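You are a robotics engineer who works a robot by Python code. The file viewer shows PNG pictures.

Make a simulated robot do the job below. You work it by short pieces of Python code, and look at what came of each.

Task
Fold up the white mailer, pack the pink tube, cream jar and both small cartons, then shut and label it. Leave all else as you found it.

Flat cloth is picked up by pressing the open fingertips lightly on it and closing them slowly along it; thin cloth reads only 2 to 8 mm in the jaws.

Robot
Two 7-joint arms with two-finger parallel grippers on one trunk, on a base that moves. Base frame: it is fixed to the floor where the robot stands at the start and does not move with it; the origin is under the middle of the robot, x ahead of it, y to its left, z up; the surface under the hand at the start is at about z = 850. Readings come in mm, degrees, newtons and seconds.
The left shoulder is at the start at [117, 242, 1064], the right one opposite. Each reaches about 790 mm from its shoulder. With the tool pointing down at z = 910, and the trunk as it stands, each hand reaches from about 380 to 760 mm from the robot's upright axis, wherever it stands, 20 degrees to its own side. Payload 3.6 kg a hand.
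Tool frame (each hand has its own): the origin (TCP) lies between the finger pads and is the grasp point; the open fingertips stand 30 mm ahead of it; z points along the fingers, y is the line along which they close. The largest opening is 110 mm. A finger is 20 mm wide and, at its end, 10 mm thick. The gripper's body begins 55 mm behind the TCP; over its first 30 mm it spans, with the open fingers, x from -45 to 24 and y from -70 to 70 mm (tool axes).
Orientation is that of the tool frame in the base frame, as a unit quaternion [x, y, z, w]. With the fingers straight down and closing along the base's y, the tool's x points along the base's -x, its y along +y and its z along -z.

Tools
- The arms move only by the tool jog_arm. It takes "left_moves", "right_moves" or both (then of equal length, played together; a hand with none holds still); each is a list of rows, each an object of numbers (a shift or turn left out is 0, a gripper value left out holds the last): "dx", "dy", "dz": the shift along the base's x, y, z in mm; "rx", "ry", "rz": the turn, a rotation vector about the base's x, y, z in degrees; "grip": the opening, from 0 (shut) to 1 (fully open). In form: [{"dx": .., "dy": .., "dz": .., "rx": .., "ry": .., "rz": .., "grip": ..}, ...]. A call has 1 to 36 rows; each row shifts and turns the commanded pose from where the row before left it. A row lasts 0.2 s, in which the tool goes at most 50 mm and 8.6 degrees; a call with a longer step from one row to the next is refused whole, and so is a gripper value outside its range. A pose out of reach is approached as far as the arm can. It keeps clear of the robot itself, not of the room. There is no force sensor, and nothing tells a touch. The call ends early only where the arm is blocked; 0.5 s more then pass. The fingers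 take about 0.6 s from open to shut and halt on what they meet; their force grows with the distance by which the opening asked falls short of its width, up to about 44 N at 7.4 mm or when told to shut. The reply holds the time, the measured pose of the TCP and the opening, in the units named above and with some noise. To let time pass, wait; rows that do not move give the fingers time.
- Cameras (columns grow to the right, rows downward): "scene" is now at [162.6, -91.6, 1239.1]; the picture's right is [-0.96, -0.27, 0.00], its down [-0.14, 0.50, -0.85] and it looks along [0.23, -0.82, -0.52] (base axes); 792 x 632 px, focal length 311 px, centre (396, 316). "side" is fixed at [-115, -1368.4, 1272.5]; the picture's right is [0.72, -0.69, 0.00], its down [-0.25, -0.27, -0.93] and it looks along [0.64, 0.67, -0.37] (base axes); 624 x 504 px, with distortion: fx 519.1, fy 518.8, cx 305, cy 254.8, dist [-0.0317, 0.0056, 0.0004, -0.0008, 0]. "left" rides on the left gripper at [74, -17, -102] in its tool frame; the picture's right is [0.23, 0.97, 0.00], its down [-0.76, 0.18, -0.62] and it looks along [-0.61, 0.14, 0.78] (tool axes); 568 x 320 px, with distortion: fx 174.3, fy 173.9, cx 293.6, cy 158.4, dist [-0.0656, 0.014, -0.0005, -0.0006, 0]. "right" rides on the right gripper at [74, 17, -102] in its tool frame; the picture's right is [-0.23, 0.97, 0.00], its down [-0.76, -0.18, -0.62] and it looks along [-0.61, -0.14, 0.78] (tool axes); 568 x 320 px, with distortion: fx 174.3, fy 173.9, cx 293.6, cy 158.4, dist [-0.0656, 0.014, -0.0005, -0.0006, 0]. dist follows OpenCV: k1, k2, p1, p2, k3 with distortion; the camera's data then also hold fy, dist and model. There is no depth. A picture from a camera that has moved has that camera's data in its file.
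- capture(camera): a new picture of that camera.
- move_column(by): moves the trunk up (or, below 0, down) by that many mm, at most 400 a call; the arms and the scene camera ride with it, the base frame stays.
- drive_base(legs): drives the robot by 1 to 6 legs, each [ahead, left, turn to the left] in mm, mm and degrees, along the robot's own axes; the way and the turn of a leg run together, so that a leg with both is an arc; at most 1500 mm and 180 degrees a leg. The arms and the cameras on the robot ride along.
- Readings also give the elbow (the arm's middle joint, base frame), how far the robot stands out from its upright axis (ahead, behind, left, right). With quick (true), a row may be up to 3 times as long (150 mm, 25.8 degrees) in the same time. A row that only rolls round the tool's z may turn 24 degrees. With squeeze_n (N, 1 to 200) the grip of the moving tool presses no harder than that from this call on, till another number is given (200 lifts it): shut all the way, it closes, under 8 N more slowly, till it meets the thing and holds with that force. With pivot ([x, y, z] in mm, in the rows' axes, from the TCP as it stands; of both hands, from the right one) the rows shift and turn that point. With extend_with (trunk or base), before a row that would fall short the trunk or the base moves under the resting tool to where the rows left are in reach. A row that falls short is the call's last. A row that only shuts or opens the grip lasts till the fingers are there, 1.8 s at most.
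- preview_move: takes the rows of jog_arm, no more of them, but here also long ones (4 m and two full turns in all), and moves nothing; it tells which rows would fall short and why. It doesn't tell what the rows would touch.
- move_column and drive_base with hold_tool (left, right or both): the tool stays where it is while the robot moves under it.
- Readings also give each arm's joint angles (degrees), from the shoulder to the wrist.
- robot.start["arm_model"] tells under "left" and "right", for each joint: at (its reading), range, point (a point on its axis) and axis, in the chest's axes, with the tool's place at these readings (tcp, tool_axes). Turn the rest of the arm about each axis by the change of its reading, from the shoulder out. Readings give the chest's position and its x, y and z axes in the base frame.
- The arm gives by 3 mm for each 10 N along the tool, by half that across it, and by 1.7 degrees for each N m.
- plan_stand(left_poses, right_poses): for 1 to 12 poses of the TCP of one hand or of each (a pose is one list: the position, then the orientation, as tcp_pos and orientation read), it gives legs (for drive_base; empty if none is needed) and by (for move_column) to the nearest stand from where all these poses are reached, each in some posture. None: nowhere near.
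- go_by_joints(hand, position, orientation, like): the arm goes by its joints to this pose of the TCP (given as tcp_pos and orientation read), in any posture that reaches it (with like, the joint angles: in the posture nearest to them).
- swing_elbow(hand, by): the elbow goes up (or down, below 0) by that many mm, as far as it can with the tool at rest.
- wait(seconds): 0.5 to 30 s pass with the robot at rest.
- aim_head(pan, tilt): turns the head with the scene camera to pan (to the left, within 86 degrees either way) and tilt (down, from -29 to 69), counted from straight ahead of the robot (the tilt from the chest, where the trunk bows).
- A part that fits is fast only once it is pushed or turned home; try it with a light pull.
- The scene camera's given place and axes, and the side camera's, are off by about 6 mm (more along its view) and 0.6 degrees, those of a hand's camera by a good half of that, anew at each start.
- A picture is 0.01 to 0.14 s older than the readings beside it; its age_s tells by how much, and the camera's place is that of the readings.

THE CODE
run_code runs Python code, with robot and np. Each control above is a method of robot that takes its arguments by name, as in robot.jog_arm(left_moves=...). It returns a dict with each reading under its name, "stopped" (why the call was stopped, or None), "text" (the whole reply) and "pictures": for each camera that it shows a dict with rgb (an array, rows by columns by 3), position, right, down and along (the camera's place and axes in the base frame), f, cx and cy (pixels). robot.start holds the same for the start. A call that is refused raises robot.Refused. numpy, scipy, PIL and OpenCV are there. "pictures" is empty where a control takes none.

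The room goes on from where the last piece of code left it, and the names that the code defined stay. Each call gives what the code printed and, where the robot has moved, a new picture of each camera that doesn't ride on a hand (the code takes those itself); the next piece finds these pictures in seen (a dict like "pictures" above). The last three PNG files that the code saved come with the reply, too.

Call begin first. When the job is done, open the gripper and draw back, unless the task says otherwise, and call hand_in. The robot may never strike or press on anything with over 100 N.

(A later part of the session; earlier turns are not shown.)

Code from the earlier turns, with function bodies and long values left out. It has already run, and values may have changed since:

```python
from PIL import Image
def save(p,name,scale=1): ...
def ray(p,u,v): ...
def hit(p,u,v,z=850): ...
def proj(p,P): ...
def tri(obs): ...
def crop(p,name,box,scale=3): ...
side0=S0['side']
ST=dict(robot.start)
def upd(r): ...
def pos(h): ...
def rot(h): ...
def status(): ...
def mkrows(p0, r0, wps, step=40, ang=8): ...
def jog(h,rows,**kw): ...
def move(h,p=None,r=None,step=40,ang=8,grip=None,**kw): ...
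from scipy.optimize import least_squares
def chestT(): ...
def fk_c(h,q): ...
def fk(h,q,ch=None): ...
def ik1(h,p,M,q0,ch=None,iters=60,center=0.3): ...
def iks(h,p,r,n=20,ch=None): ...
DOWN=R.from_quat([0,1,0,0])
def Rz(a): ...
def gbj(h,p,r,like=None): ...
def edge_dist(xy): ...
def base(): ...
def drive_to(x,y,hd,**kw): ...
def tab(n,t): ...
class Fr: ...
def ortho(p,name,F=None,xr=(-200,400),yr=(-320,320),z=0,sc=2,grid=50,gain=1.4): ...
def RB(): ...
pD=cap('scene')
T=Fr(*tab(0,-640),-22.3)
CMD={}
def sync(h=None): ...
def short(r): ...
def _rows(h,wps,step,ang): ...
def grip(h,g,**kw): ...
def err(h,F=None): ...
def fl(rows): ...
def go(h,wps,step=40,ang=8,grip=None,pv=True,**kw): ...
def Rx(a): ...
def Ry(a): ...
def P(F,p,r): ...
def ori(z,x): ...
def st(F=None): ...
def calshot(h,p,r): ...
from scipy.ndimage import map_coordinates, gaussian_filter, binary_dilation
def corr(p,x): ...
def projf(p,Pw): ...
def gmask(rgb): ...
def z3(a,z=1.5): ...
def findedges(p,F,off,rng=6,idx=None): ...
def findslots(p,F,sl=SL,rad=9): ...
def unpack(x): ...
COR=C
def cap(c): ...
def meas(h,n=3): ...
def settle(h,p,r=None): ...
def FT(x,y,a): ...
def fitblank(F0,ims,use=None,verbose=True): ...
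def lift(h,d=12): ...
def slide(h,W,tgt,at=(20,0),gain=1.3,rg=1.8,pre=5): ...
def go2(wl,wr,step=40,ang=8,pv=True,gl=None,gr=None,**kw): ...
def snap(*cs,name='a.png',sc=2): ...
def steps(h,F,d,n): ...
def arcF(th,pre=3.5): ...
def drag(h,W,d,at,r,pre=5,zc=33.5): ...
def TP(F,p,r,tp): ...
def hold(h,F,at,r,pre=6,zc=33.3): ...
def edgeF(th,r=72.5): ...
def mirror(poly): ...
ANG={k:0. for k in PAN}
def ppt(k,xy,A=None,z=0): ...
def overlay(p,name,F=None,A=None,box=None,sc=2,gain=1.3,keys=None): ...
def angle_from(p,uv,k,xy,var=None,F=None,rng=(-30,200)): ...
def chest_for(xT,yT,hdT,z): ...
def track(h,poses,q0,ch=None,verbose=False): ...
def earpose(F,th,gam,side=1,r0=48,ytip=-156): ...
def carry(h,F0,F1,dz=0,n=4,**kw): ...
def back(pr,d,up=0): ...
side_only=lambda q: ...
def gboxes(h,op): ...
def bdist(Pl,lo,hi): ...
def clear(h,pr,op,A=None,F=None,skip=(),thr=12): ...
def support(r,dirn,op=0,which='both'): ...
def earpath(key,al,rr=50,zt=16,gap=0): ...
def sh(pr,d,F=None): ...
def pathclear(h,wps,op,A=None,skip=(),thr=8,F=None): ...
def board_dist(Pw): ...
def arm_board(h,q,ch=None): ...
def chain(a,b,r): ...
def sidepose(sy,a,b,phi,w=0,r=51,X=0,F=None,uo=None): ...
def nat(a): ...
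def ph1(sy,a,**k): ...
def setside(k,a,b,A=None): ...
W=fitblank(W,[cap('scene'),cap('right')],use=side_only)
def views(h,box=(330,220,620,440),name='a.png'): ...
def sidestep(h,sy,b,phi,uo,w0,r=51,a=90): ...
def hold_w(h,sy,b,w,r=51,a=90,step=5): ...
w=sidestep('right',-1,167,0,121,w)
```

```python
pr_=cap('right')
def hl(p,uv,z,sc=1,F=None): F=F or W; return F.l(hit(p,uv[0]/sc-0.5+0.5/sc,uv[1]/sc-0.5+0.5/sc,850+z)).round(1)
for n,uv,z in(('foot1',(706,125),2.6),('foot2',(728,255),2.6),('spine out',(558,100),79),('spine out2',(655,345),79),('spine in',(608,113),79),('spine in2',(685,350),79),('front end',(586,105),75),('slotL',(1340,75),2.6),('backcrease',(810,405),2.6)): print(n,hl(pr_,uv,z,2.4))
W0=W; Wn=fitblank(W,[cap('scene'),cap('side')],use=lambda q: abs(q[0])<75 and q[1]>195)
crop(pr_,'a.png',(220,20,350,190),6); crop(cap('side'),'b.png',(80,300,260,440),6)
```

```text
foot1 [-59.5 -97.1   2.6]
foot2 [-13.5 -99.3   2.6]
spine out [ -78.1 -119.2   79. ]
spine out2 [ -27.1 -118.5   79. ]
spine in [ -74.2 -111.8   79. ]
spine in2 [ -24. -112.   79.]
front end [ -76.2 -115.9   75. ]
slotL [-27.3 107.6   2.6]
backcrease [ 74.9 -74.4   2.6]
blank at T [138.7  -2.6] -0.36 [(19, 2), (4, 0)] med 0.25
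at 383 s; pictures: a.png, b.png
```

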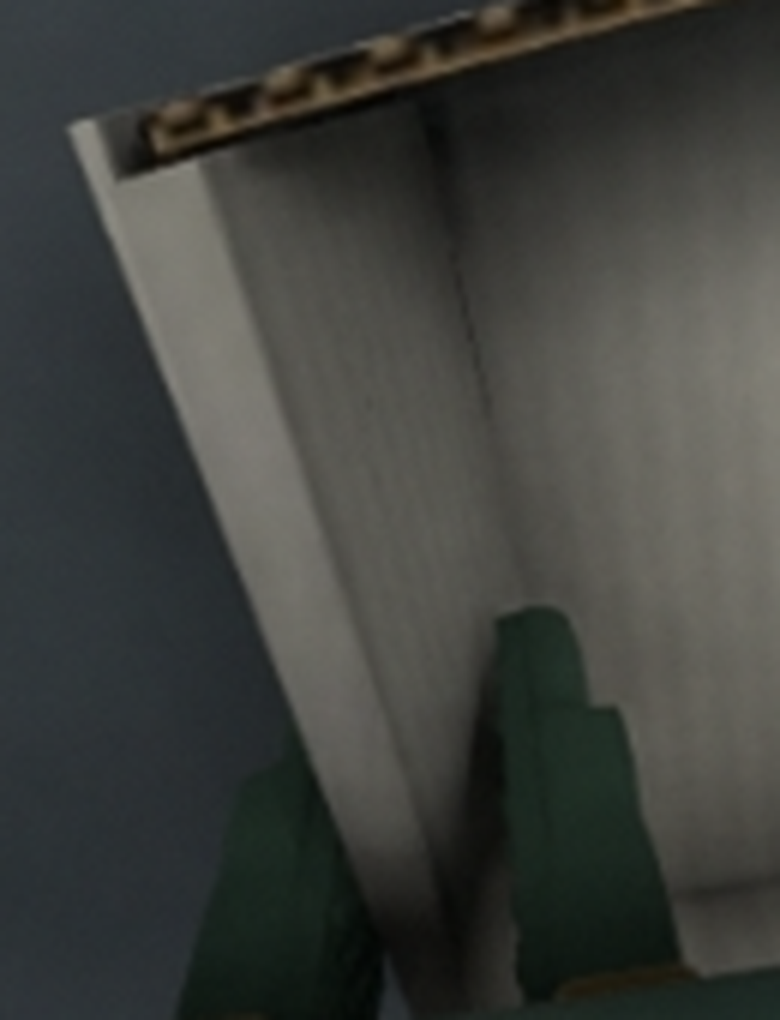

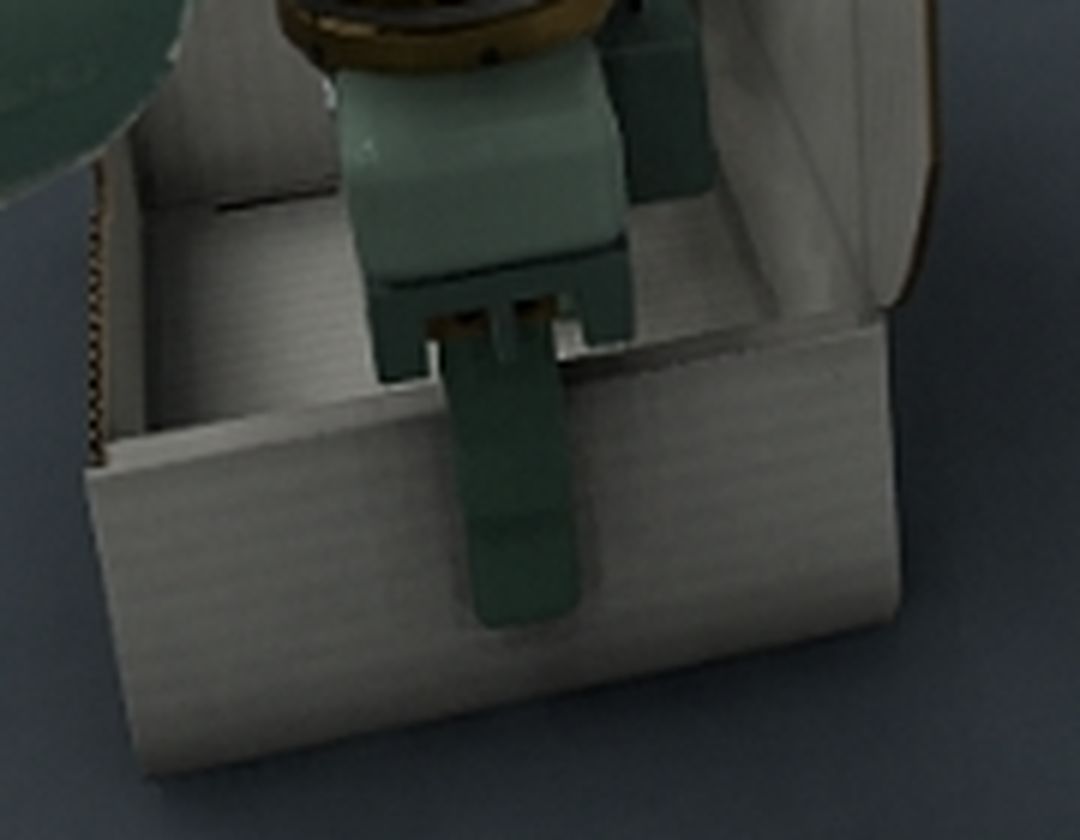

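```python
print(grip('right',0,squeeze_n=200),*err('right',W))
for i in range(3): upd(robot.wait(seconds=0.7)); print(ST['right_opening'],*err('right',W))
pr_=cap('right'); crop(pr_,'a.png',(220,20,350,190),6)
```

```text
8.5 [ 0.4 -0.3  2.9] [-0.2 -0.3 -0.1]
8.3 [ 0.4 -0.3  2.9] [-0.4 -0.4  0. ]
8.3 [ 0.4 -0.3  2.9] [-0.4 -0.4  0. ]
8.3 [ 0.4 -0.3  2.9] [-0.4 -0.4  0. ]
at 386 s; pictures: scene, side, a.png
```

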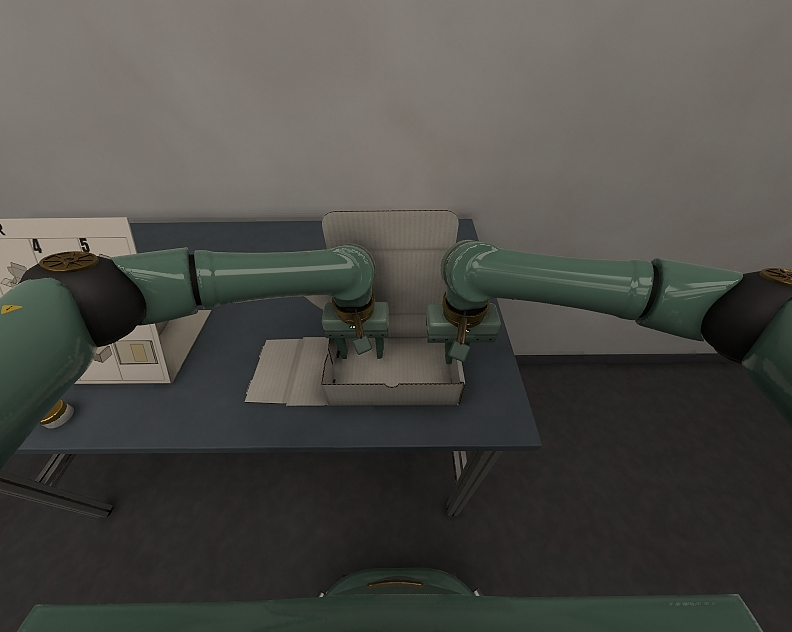

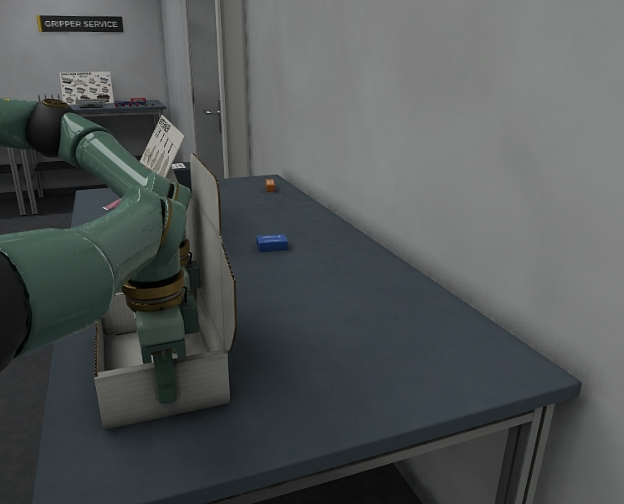

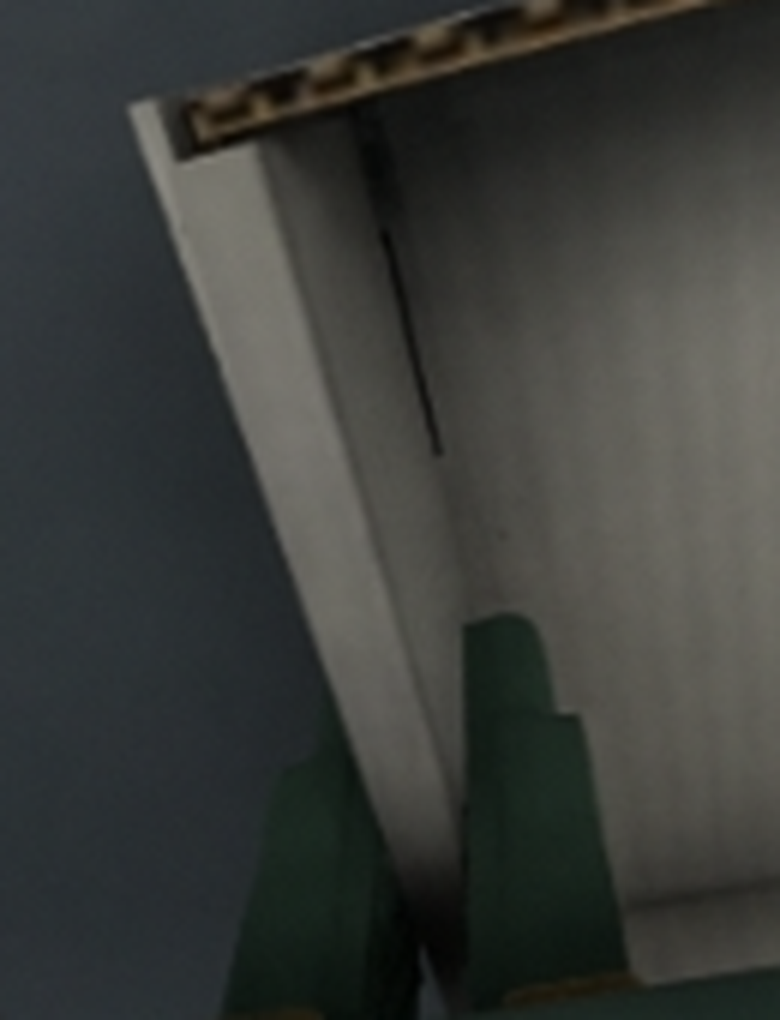

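```python
print(grip('right',16/110),*err('right',W))
p1=cap('right')
print(grip('right',40/110),*err('right',W))
upd(robot.wait(seconds=1)); p2=cap('right')
Image.fromarray(np.hstack([p[ 'rgb'][20:190,220:350] for p in(p1,p2)])).resize((1300,850),Image.LANCZOS).save('a.png')
```

```text
16.2 [ 1.3  1.5 -1.9] [-0.4  0.   0. ]
40.2 [ 0.9  1.3 -2.1] [-0.3 -0.1  0. ]
at 388 s; pictures: scene, side, a.png
```

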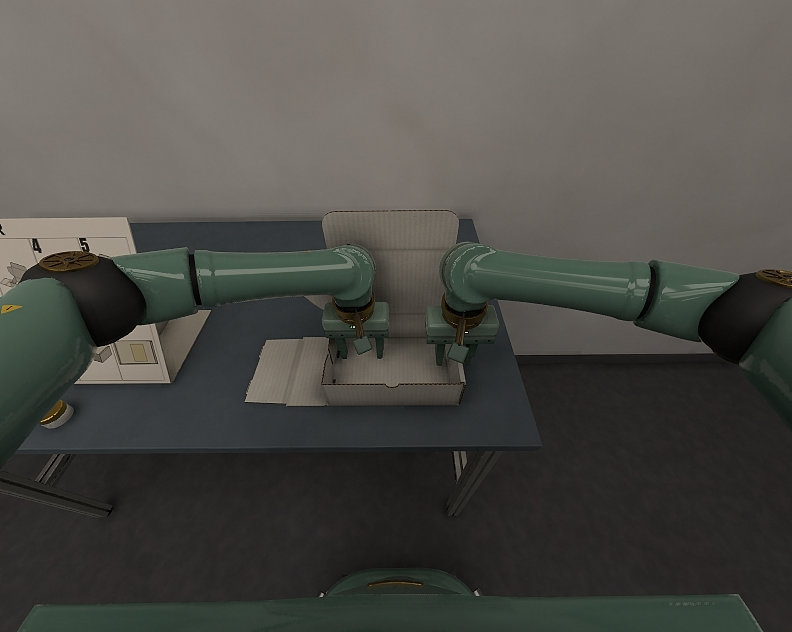

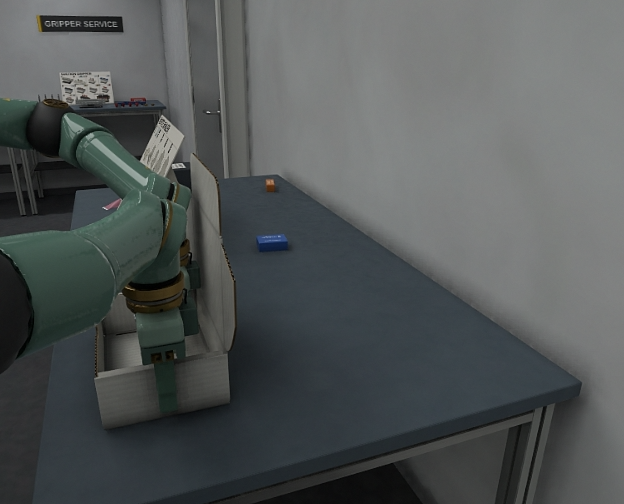

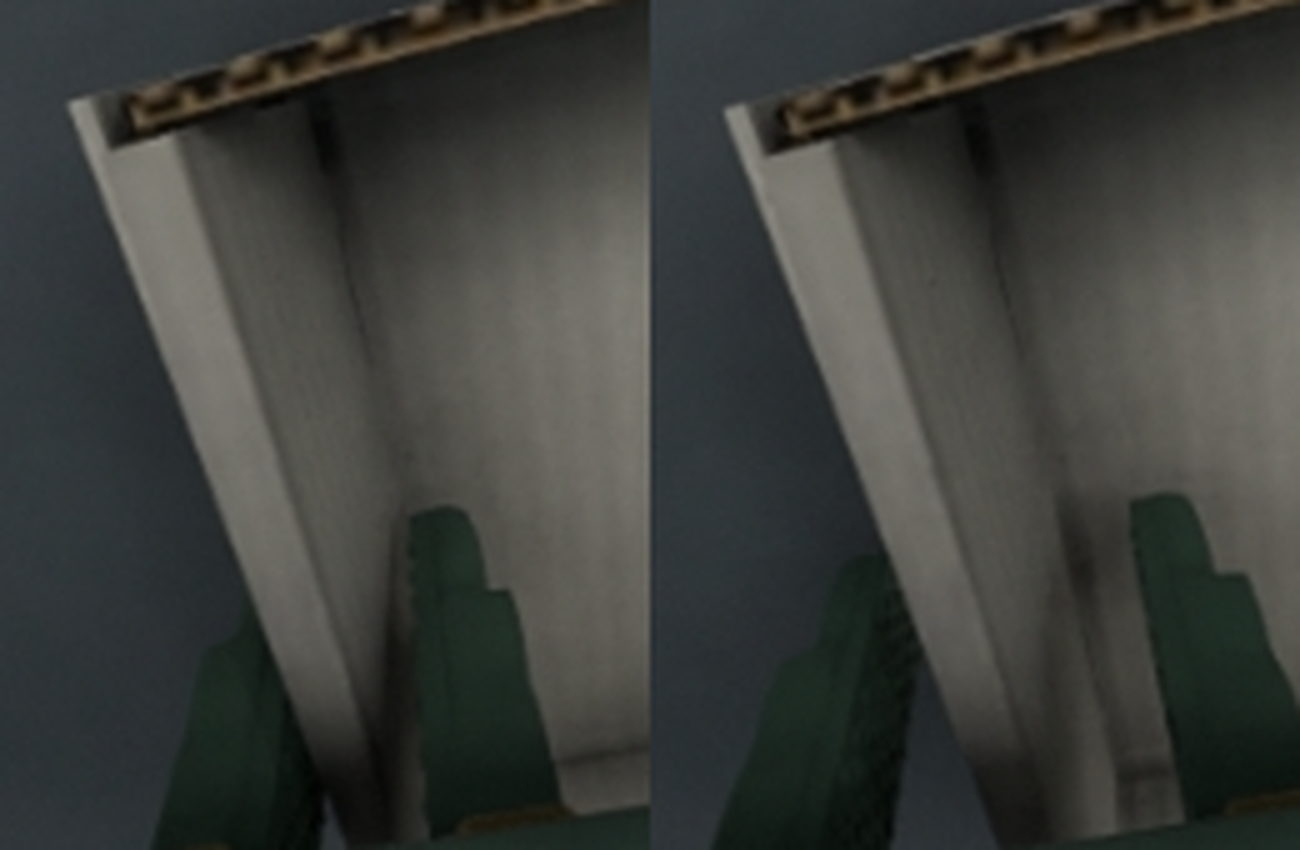

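```python
for n,uv,z in(('foot1',(220+(997-650)/5,20+250/5),2.6),('foot2',(220+(1012-650)/5,20+320/5),2.6),('spine out',(220+(727-650)/5,20+108/5),79),('spine in',(220+(833-650)/5,20+145/5),79)): print(n,hl(p2,uv,z))
sync('right'); go('right',[P(W,[0,-114,135],DOWN),P(W,[-40,-260,170],DOWN)],step=25)
lift('left',10); go('left',[P(W,[0,55,45],DOWN),P(W,[-10,50,140],DOWN)],step=20)
go('left',[P(W,[-8,-10,125],ori([0,-0.45,-0.9],[0,1,0]))],grip=1)
pl=cap('left'); ANG['B']=91; overlay(pl,'a.png',sc=2.4); crop(pl,'b.png',(180,30,420,190),5)
```

```text
foot1 [ -49.5 -104.8    2.6]
foot2 [ -37.9 -105.1    2.6]
spine out [ -79.1 -116.5   79. ]
spine in [ -74.7 -109.4   79. ]
at 396 s; pictures: scene, side, a.png, b.png
```

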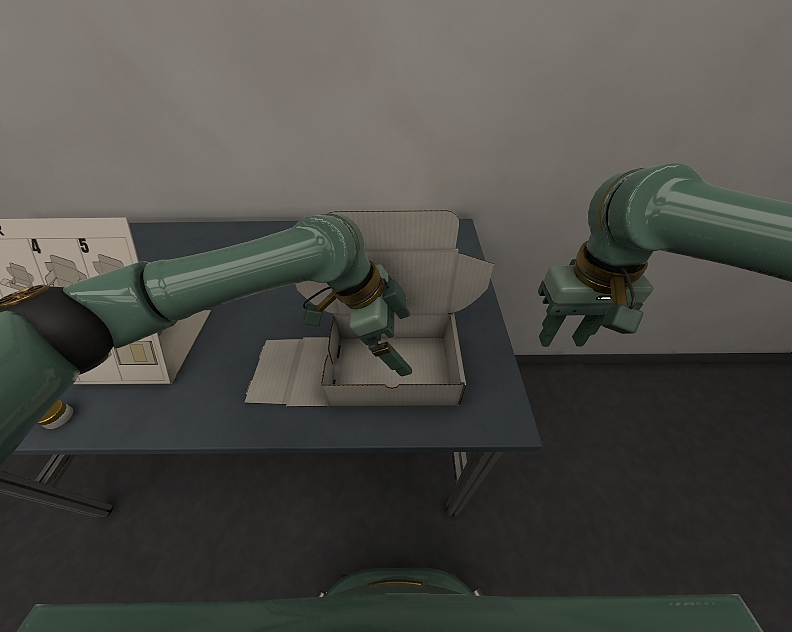

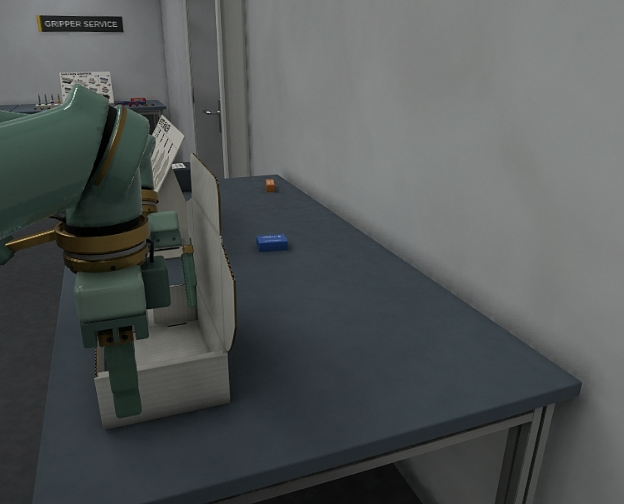

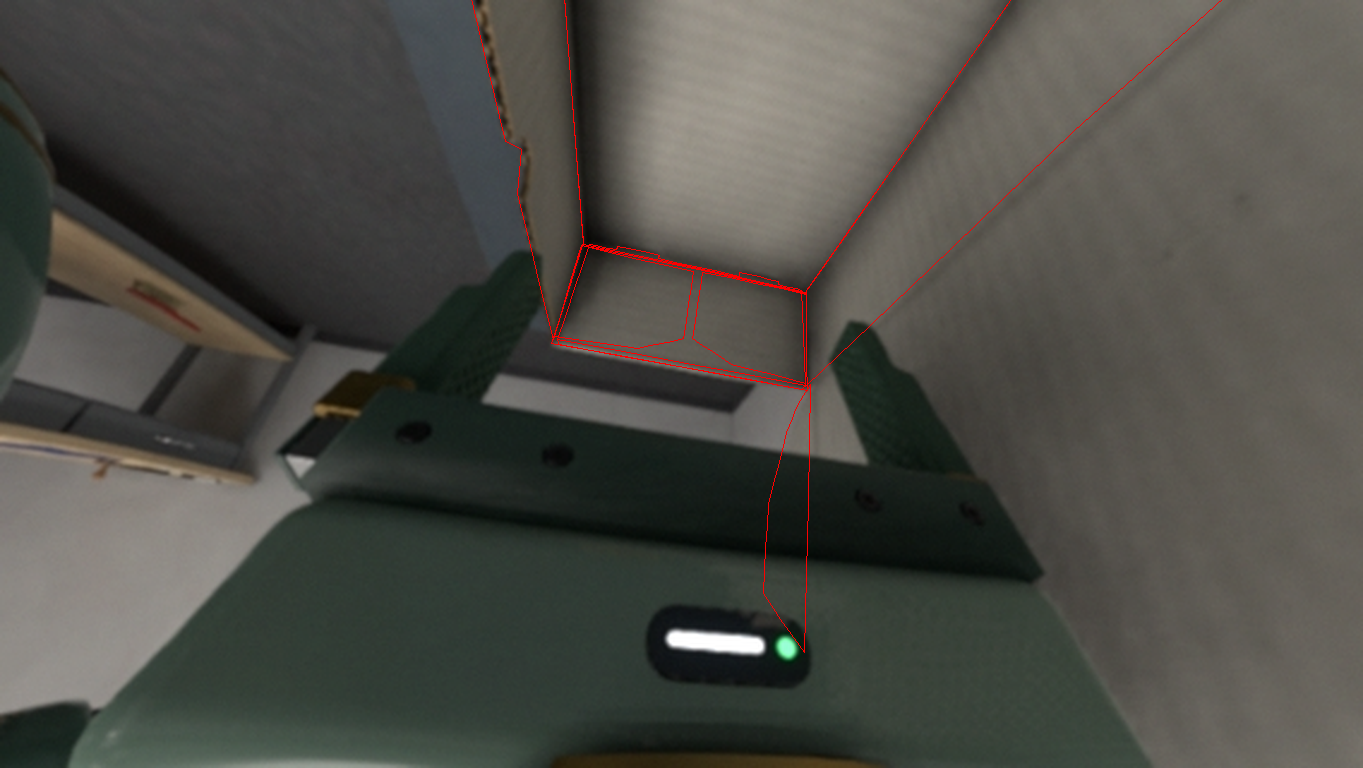

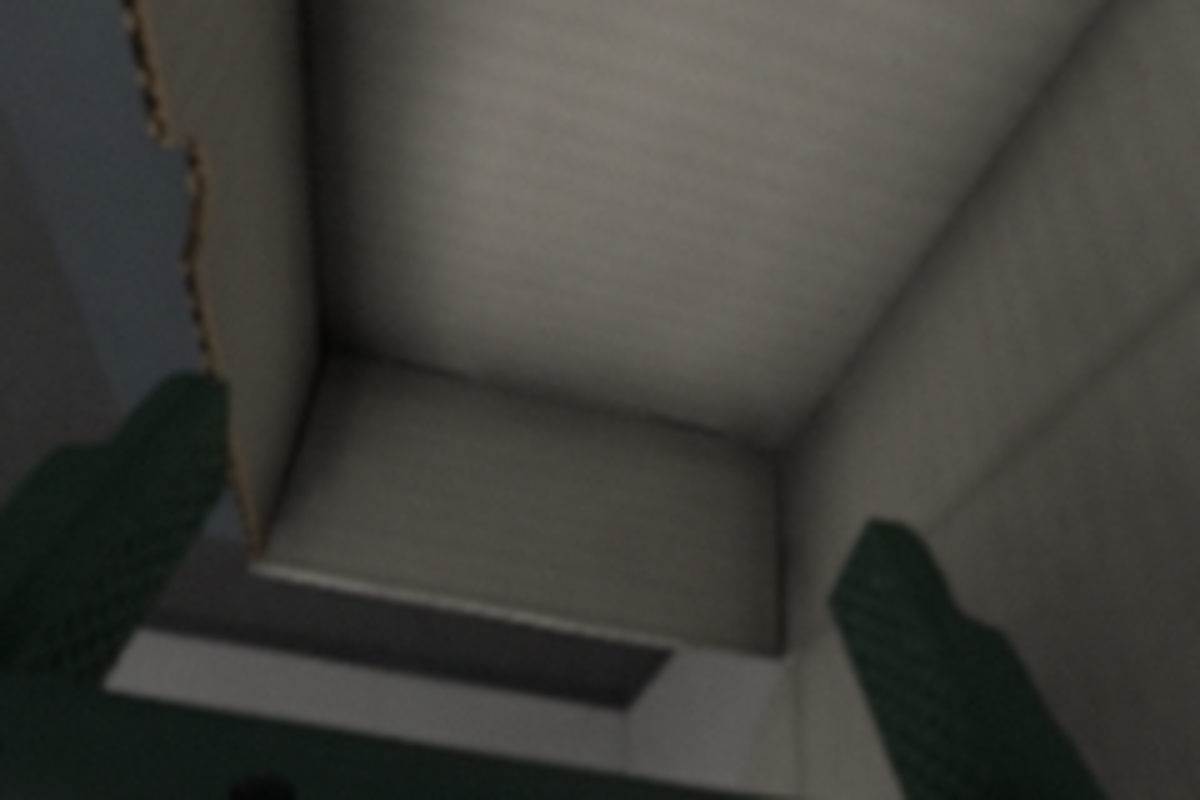

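```python
go('left',[P(W,[-30,60,150],DOWN),P(W,[-70,260,170],DOWN)])
def fitbox(F0,obs,edges,vars_=(),A0=None,rngs=(7,4,2.5),show=None):
    """edges: list of (panel,(x0,y0),(x1,y1),zoff); fits x,y,yaw and the given hinge angles to brightness edges"""
    A0=dict(A0 or ANG); x=np.array([F0.o[0],F0.o[1],F0.a]+[A0[v] for v in vars_],float); x0=x.copy()
    def model(x,E):
        A=dict(A0); A.update(zip(vars_,x[3:])); F=Fr(*x[:3]); o=[];t=[]
        for k,a,b,zo in E:
            a=np.array(a,float);b=np.array(b,float);n=max(2,int(np.linalg.norm(b-a)/9)); q=np.linspace(a,b,n); d=(b-a)/np.linalg.norm(b-a)
            o.append(F.w(ppt(k,q,A,zo))); t.append(F.w(ppt(k,q+d,A,zo)))
        return np.vstack(o),np.vstack(t)
    G=[(p,gaussian_filter(p['rgb'][...,0].astype(float),0.6),gmask(p['rgb']),E) for p,E in zip(obs,edges)]
    for rng in rngs:
        M=[]
        for p,g,m,E in G:
            o,t=model(x,E); uv=projf(p,o); ut=projf(p,t)-uv; H,Wd=g.shape; I=[];U=[];N=[]
            for i in range(len(o)):
                if not(8<uv[i,0]<Wd-8 and 8<uv[i,1]<H-8) or m[int(uv[i,1]),int(uv[i,0])] or (o[i]-p['position'])@p['along']<20: continue
                n=np.array([-ut[i,1],ut[i,0]]);n/=np.linalg.norm(n); s=np.arange(-rng,rng+.01,.25); L=uv[i]+s[:,None]*n
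                dv=np.abs(gaussian_filter(np.gradient(map_coordinates(g,[L[:,1],L[:,0]],order=1,mode='nearest'),.25),2)); k=dv.argmax()
                if dv[k]>7 and 0<k<len(s)-1: I.append(i);U.append(L[k]);N.append(n)
            M.append((p,E,np.array(I,int),np.array(U).reshape(-1,2),np.array(N).reshape(-1,2)))
        def res(x): return np.concatenate([((projf(p,model(x,E)[0])[I]-U)*N).sum(1) for p,E,I,U,N in M]+[(x-x0)*0.02])
        s=least_squares(res,x,loss='soft_l1',f_scale=0.7); x=s.x
    F=Fr(*x[:3]); print('box at T',T.l(F.o)[:2].round(1),round(F.a-T.a,2),dict(zip(vars_,x[3:].round(1))),[len(m[2]) for m in M],'med',np.median(np.abs(s.fun)).round(2))
    return F,dict(zip(vars_,x[3:]))
E_Lflap=[('IL',(-73,200),(-71,265),0),('IL',(-20,268),(20,268),0),('IL',(73,200),(71,265),0),('SL',(-77,125),(-77,188),0)]
E_front=[('F',(-76,-105),(-76,105),-1.5)]
E_right=[('SR',(-72,-117),(72,-117),-1.5)]
E_lid=[('tuck',(365,-80),(365,80),0),('tuck',(302,-102),(345,-102),0),('DR',(216,-171),(265,-171),0),('DR',(270,-165),(288,-113),0)]
E_lidL=[('tuck',(302,102),(345,102),0),('DL',(216,171),(265,171),0),('DL',(270,165),(288,113),0)]
go('right',[P(W,[-130,-290,230],ori([0.3,0.3,-0.9],[-1,0,0]))])
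ps=cap('side'); pc=cap('scene'); ANG['B']=89
W,a=fitbox(W,[pc,ps],[E_Lflap+E_front+E_lid[:4]+E_lidL,E_right+E_lid],['B']); ANG.update(a)
overlay(ps,'a.png',box=(50,130,350,504),sc=2.6); overlay(pc,'b.png',box=(200,180,560,460),sc=3)
```

```text
box at T [136.3  -3.1] -0.97 {'B': np.float64(89.2)} [93, 47] med 0.25
at 401 s; pictures: scene, side, a.png, b.png
```

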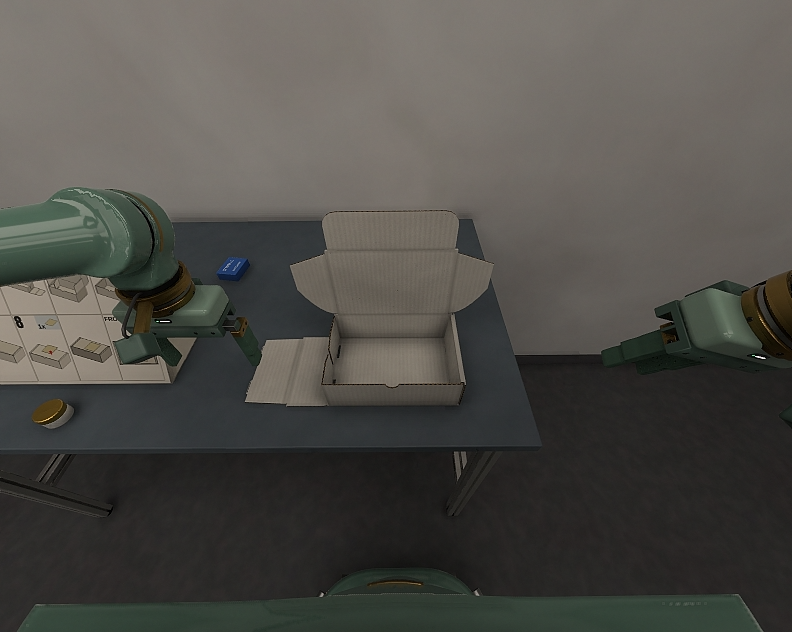

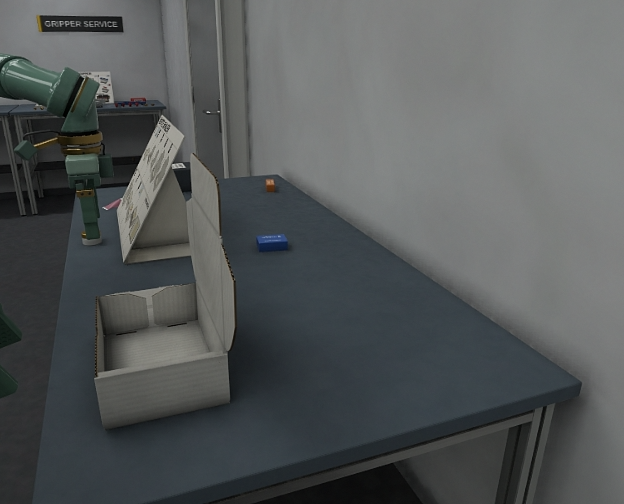

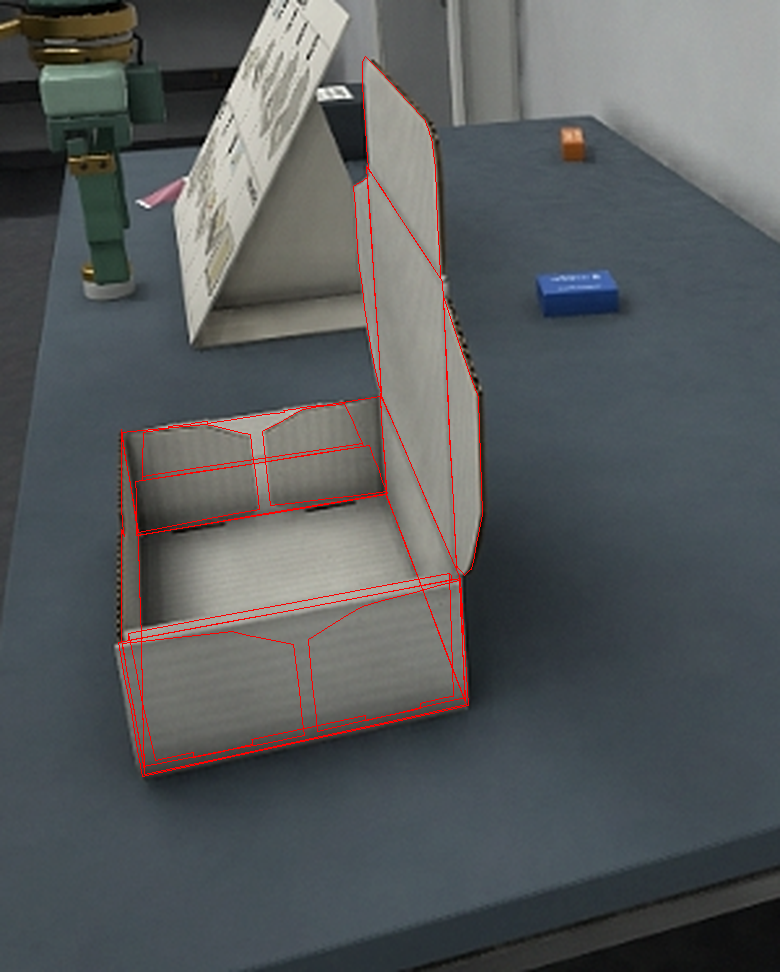

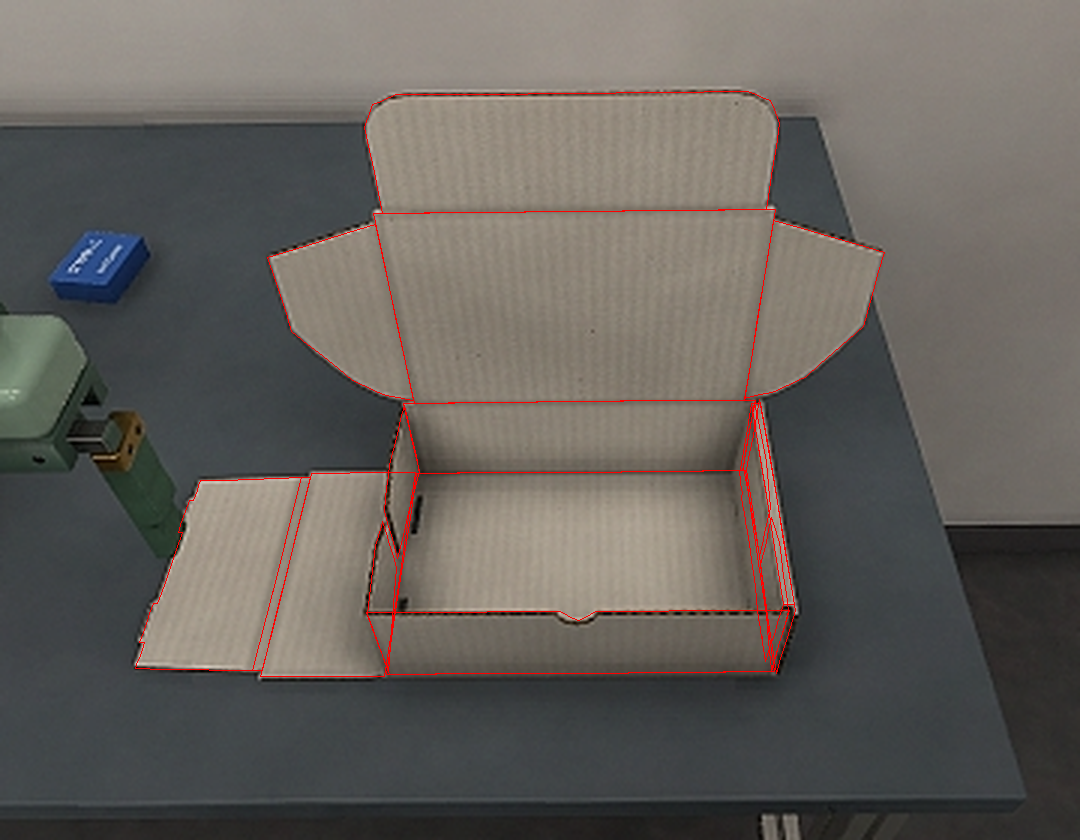

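```python
Wt=FT(112,-20,35)
Wsave=W; W=Wt
s0=sh(ph1(1,0),[0,0,-14])
seq=[sh(s0,[0,45,90]),sh(s0,[0,35,0]),s0]+[ph1(1,a) for a in range(0,91,15)]+[sidepose(1,90,90,0,uo=138)[0],sidepose(1,90,178,0,uo=121)[0]]
w,o=track('left',[CMD['left']]+seq,ST['left_joint angles'],verbose=True); print([arm_board('left',q) for q in o])
print(T.l(s0[0]+s0[1].apply([0,-10,30])),clear('left',s0,0))
w,o=track('right',[P(Wsave,[0,-114,140],DOWN),P(Wsave,[0,-114,60],DOWN),P(Wt,[0,-114,60],DOWN),P(Wt,[30,-58,32],DOWN)],ST['right_joint angles'],verbose=True)
W=Wsave
```

```text
[  98.   61.  -93.  121.  123. -107.   94.] 23 [-95. 496. 371.]
[  61.   99. -106.  144.   40.  -17.  108.] -17 [-293.  551.  374.]
[ 33.  83. -89. 131.  -6. -15. 147.] 13 [-244.  545.  311.]
[ 24.  77. -75. 131.  16. -22. 129.] 13 [-238.  536.  279.]
[ 16.  78. -65. 134.  23. -24. 123.] 10 [-248.  539.  283.]
[ 17.  83. -58. 143.  35. -31. 121.] 1 [-247.  545.  308.]
[ 20.  80. -52. 144.  49. -42. 121.] -34 [-238.  542.  301.]
[ 23.  73. -46. 144.  59. -54. 123.] -45 [-223.  531.  270.]
[ 39.  57. -48. 144.  79. -86. 135.] -23 [-158.  489.  221.]
[  59.   46.  -62.  139.   91. -101.  149.] 5 [-79. 445. 237.]
[  79.   37.  -79.  128.   99. -100.  155.] 16 [-19. 404. 294.]
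[  95.   26. -101.  114.  113.  -96.  153.] 19 [ 19. 349. 356.]
[  88.   26. -104.  113.  103.  -92.  151.] 21 [ 13. 352. 318.]
[142, 190, 191, 195, 197, 211, 202, 211, 252, 227, 206, 215, 199]
[-33.60688919 187.94818856 -28.24213562] [('IL', 'tipB', 11), ('IL', 'fB', 6)]
[  94.   30.  -94.  100.  119. -103.  103.] 44 [   8. -377.  354.]
[ 82.  29. -92.  96. 106. -99.  99.] 48 [   2. -370.  295.]
[  79.   24.  -85.   84.  106. -103.   57.] 47 [   8. -346.  281.]
[  75.   14.  -85.   76.  102. -102.   59.] 37 [  14. -291.  259.]
at 401 s; pictures: none, as the robot has not moved
```

```python
print('leg foot',T.l(hit(corr(pD,COR['scene']),725/1.6,835/1.6,0)))
go('right',[P(W,[-60,-200,150],DOWN)])
upd(robot.aim_head(pan=-60,tilt=25)); p=cap('scene'); save(p,'a.png',1.3); print(projf(p,side0['position']))
upd(robot.aim_head(pan=0,tilt=48))
W=Wt
for (rx,ry,ra) in((-320,-200,25),(-330,-150,20),(-310,-250,30)):
    ch=chest_for(rx,ry,ra,1222)
    w,o=track('left',seq,[40,50,-30,90,120,-100,40],ch); w2,o2=track('right',[P(Wt,[0,-114,60],DOWN),P(Wt,[30,-58,32],DOWN)],[80,28,-90,95,105,-100,100],ch)
    print((rx,ry,ra),round(w),[int(q[3]) for q in o],round(w2),[int(q[3]) for q in o2])
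W=Wsave
```

```text
leg foot [  27.49785727 -210.85941953 -850.        ]
[[393.84977269 239.31333683]]
(-320, -200, 25) 26 [105, 95, 97, 99, 107, 112, 115, 117, 116, 111, 102, 100] 41 [93, 80]
(-330, -150, 20) 18 [117, 105, 107, 109, 117, 122, 124, 125, 122, 115, 105, 103] 43 [93, 82]
(-310, -250, 30) 35 [92, 81, 85, 87, 95, 101, 104, 108, 108, 105, 98, 95] 40 [92, 77]
at 407 s; pictures: scene, side, a.png
```

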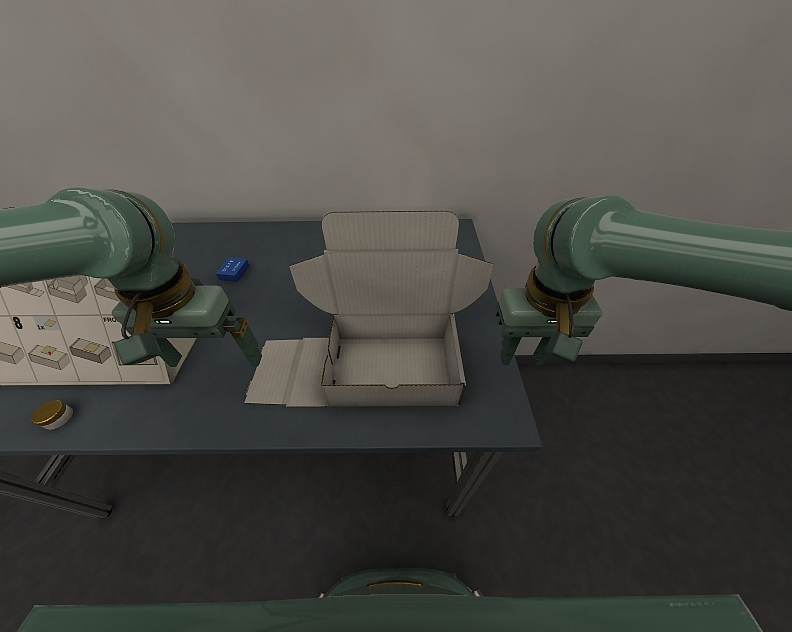

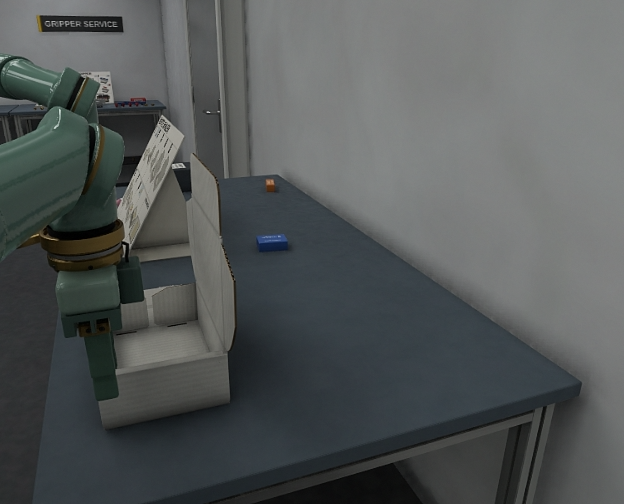

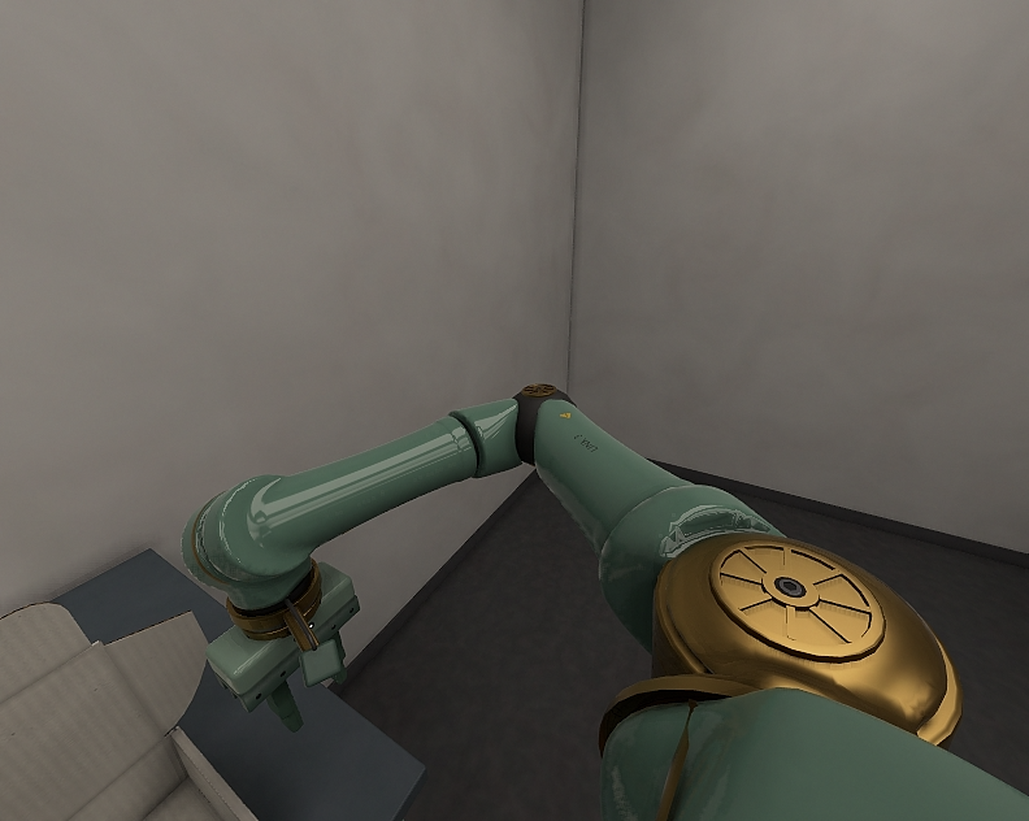

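```python
go('left',[P(T,[-10,330,170],DOWN)],grip=0)
go('right',[P(W,[0,-114,140],DOWN)],grip=0.35); settle('right',*P(W,[0,-114,120],DOWN))
go('right',[P(W,[0,-114,65],DOWN)],step=15)
print(grip('right',0,squeeze_n=20))
carry('right',W,Wt,step=10,ang=3)
grip('right',0.35,squeeze_n=200); W=Wt
go('right',[P(W,[0,-114,150],DOWN)],step=25)
go('right',[P(T,[-10,-330,170],DOWN)])
p=T.w([-320,-210,0]); r=drive_to(p[0],p[1],T.a+27); short(r); sync(); print(T.l([*base()[:2],850]),base()[2]-T.a)
ps=cap('side'); pc=cap('scene')
W,a=fitbox(W,[pc,ps],[E_Lflap+E_front+E_lid[:4]+E_lidL,E_right+E_lid],['B']); ANG.update(a)
overlay(ps,'a.png',box=(0,130,350,504),sc=2.6); overlay(pc,'b.png',box=(200,180,560,460),sc=3)
```

```text
8.6
[-313.78164806 -210.27111501    0.        ] 27.0
box at T [111.4 -19.9] 34.72 {'B': np.float64(89.2)} [95, 15] med 0.25
at 424 s; pictures: scene, side, a.png, b.png
```

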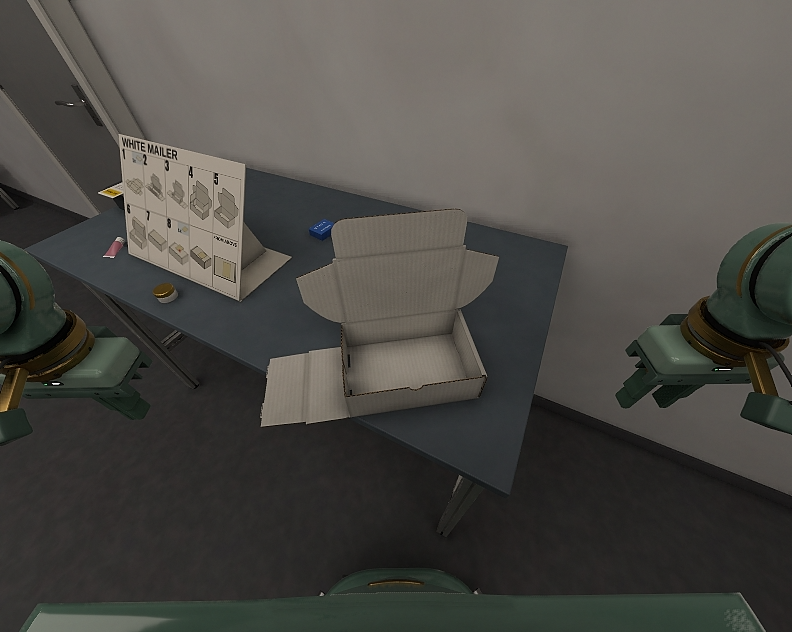

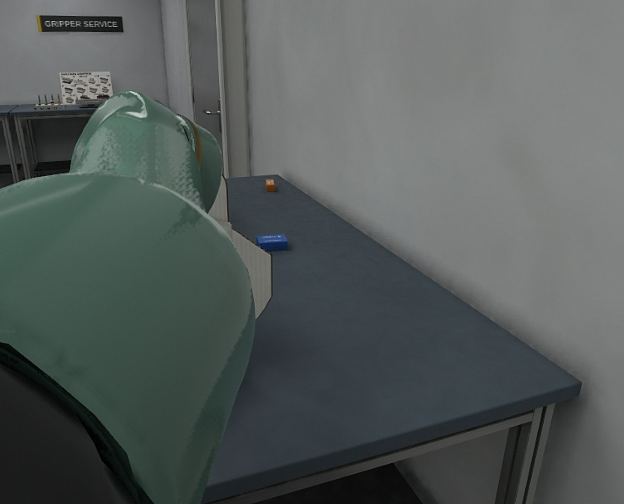

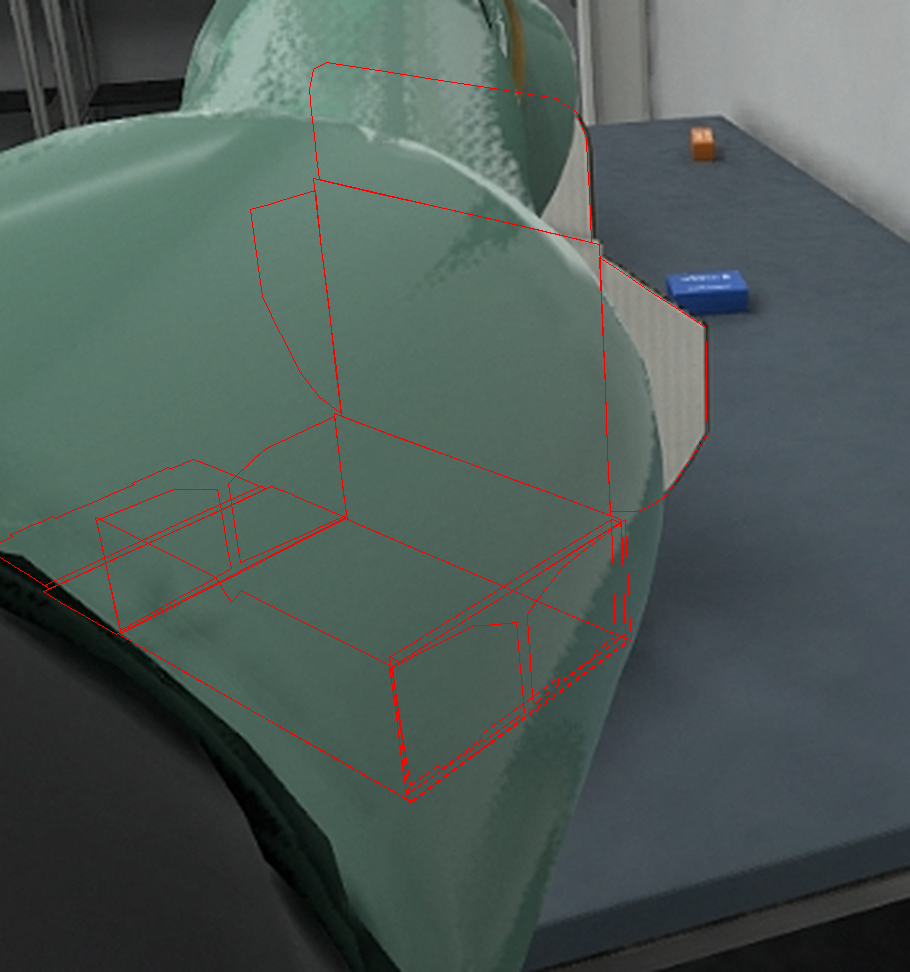

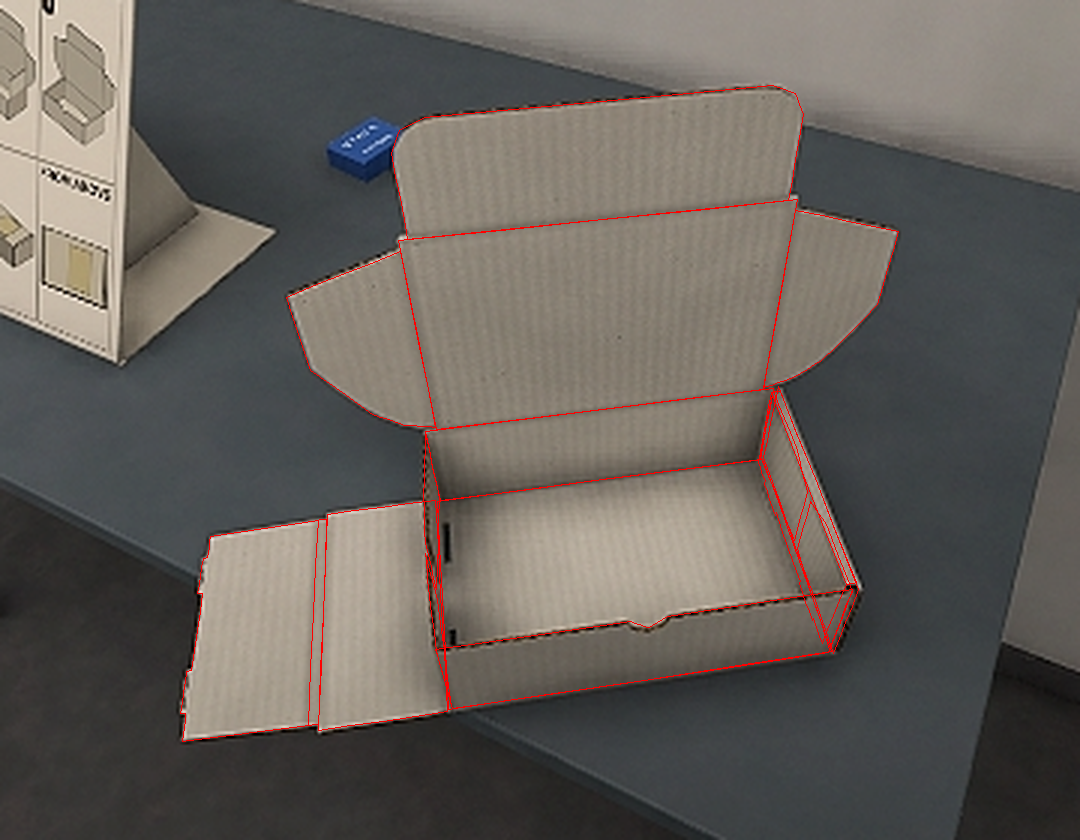

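```python
go('right',[P(W,[-40,-150,150],DOWN),P(W,[10,-55,130],DOWN)],grip=0.55)
print(clear('right',P(W,[10,-55,32],DOWN),61,skip=[('base','t')],thr=15))
hold('right',W,(10,-55),DOWN,pre=8)
W,a=fitbox(W,[cap('scene')],[E_Lflap+E_front+E_lid[:4]+E_lidL])
s0=sh(ph1(1,0),[0,0,-14]); wp=[sh(s0,[0,45,90]),sh(s0,[0,35,0])]
pc=pathclear('left',wp,0); print(pc); assert not pc
go('left',wp); settle('left',*sh(s0,[0,12,0])); go('left',[s0],step=8); print(err('left',W))
LB=(200,220,490,440)
go('left',[ph1(1,a) for a in range(0,31,3)],step=10)
setside('L',30,nat(30)); views('left',LB)
go('left',[ph1(1,a) for a in range(34,63,4)],step=12)
setside('L',62,nat(62)); views('left',LB,name='b.png'); st(W)
```

```text
[('SR', 'rail', 14), ('PR', 'fB', 10), ('PR', 'rail', 12), ('IR', 'fB', 10), ('IR', 'rail', 12)]
hold [-0.8 -0.1  7.7]
box at T [111.4 -20. ] 34.74 {} [91] med 0.25
{}
(array([ 0.4, -1.7, -2.8]), array([ 0.2, -0. , -0.1]))
left tcp [ -0.2 178.3 140.6] z [ 0.01 -0.58 -0.82] x [-1. -0. -0.] open 0.0 J [ 104   55 -113  114  119  -48   68] err [-0.2 -3.4 -2.8] [-0.1 -0.2  0.3]
right tcp [  9.4 -54.9  32.9] z [ 0. -0. -1.] x [-1.  0. -0.] open 60.8 J [ 79  21 -91  86 103 -97  88] err [-0.6  0.1  7.6] [-0.  -0.1 -0. ]
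chest [-419.   82.  371.] t 438.9
at 439 s; pictures: scene, side, a.png, b.png
```

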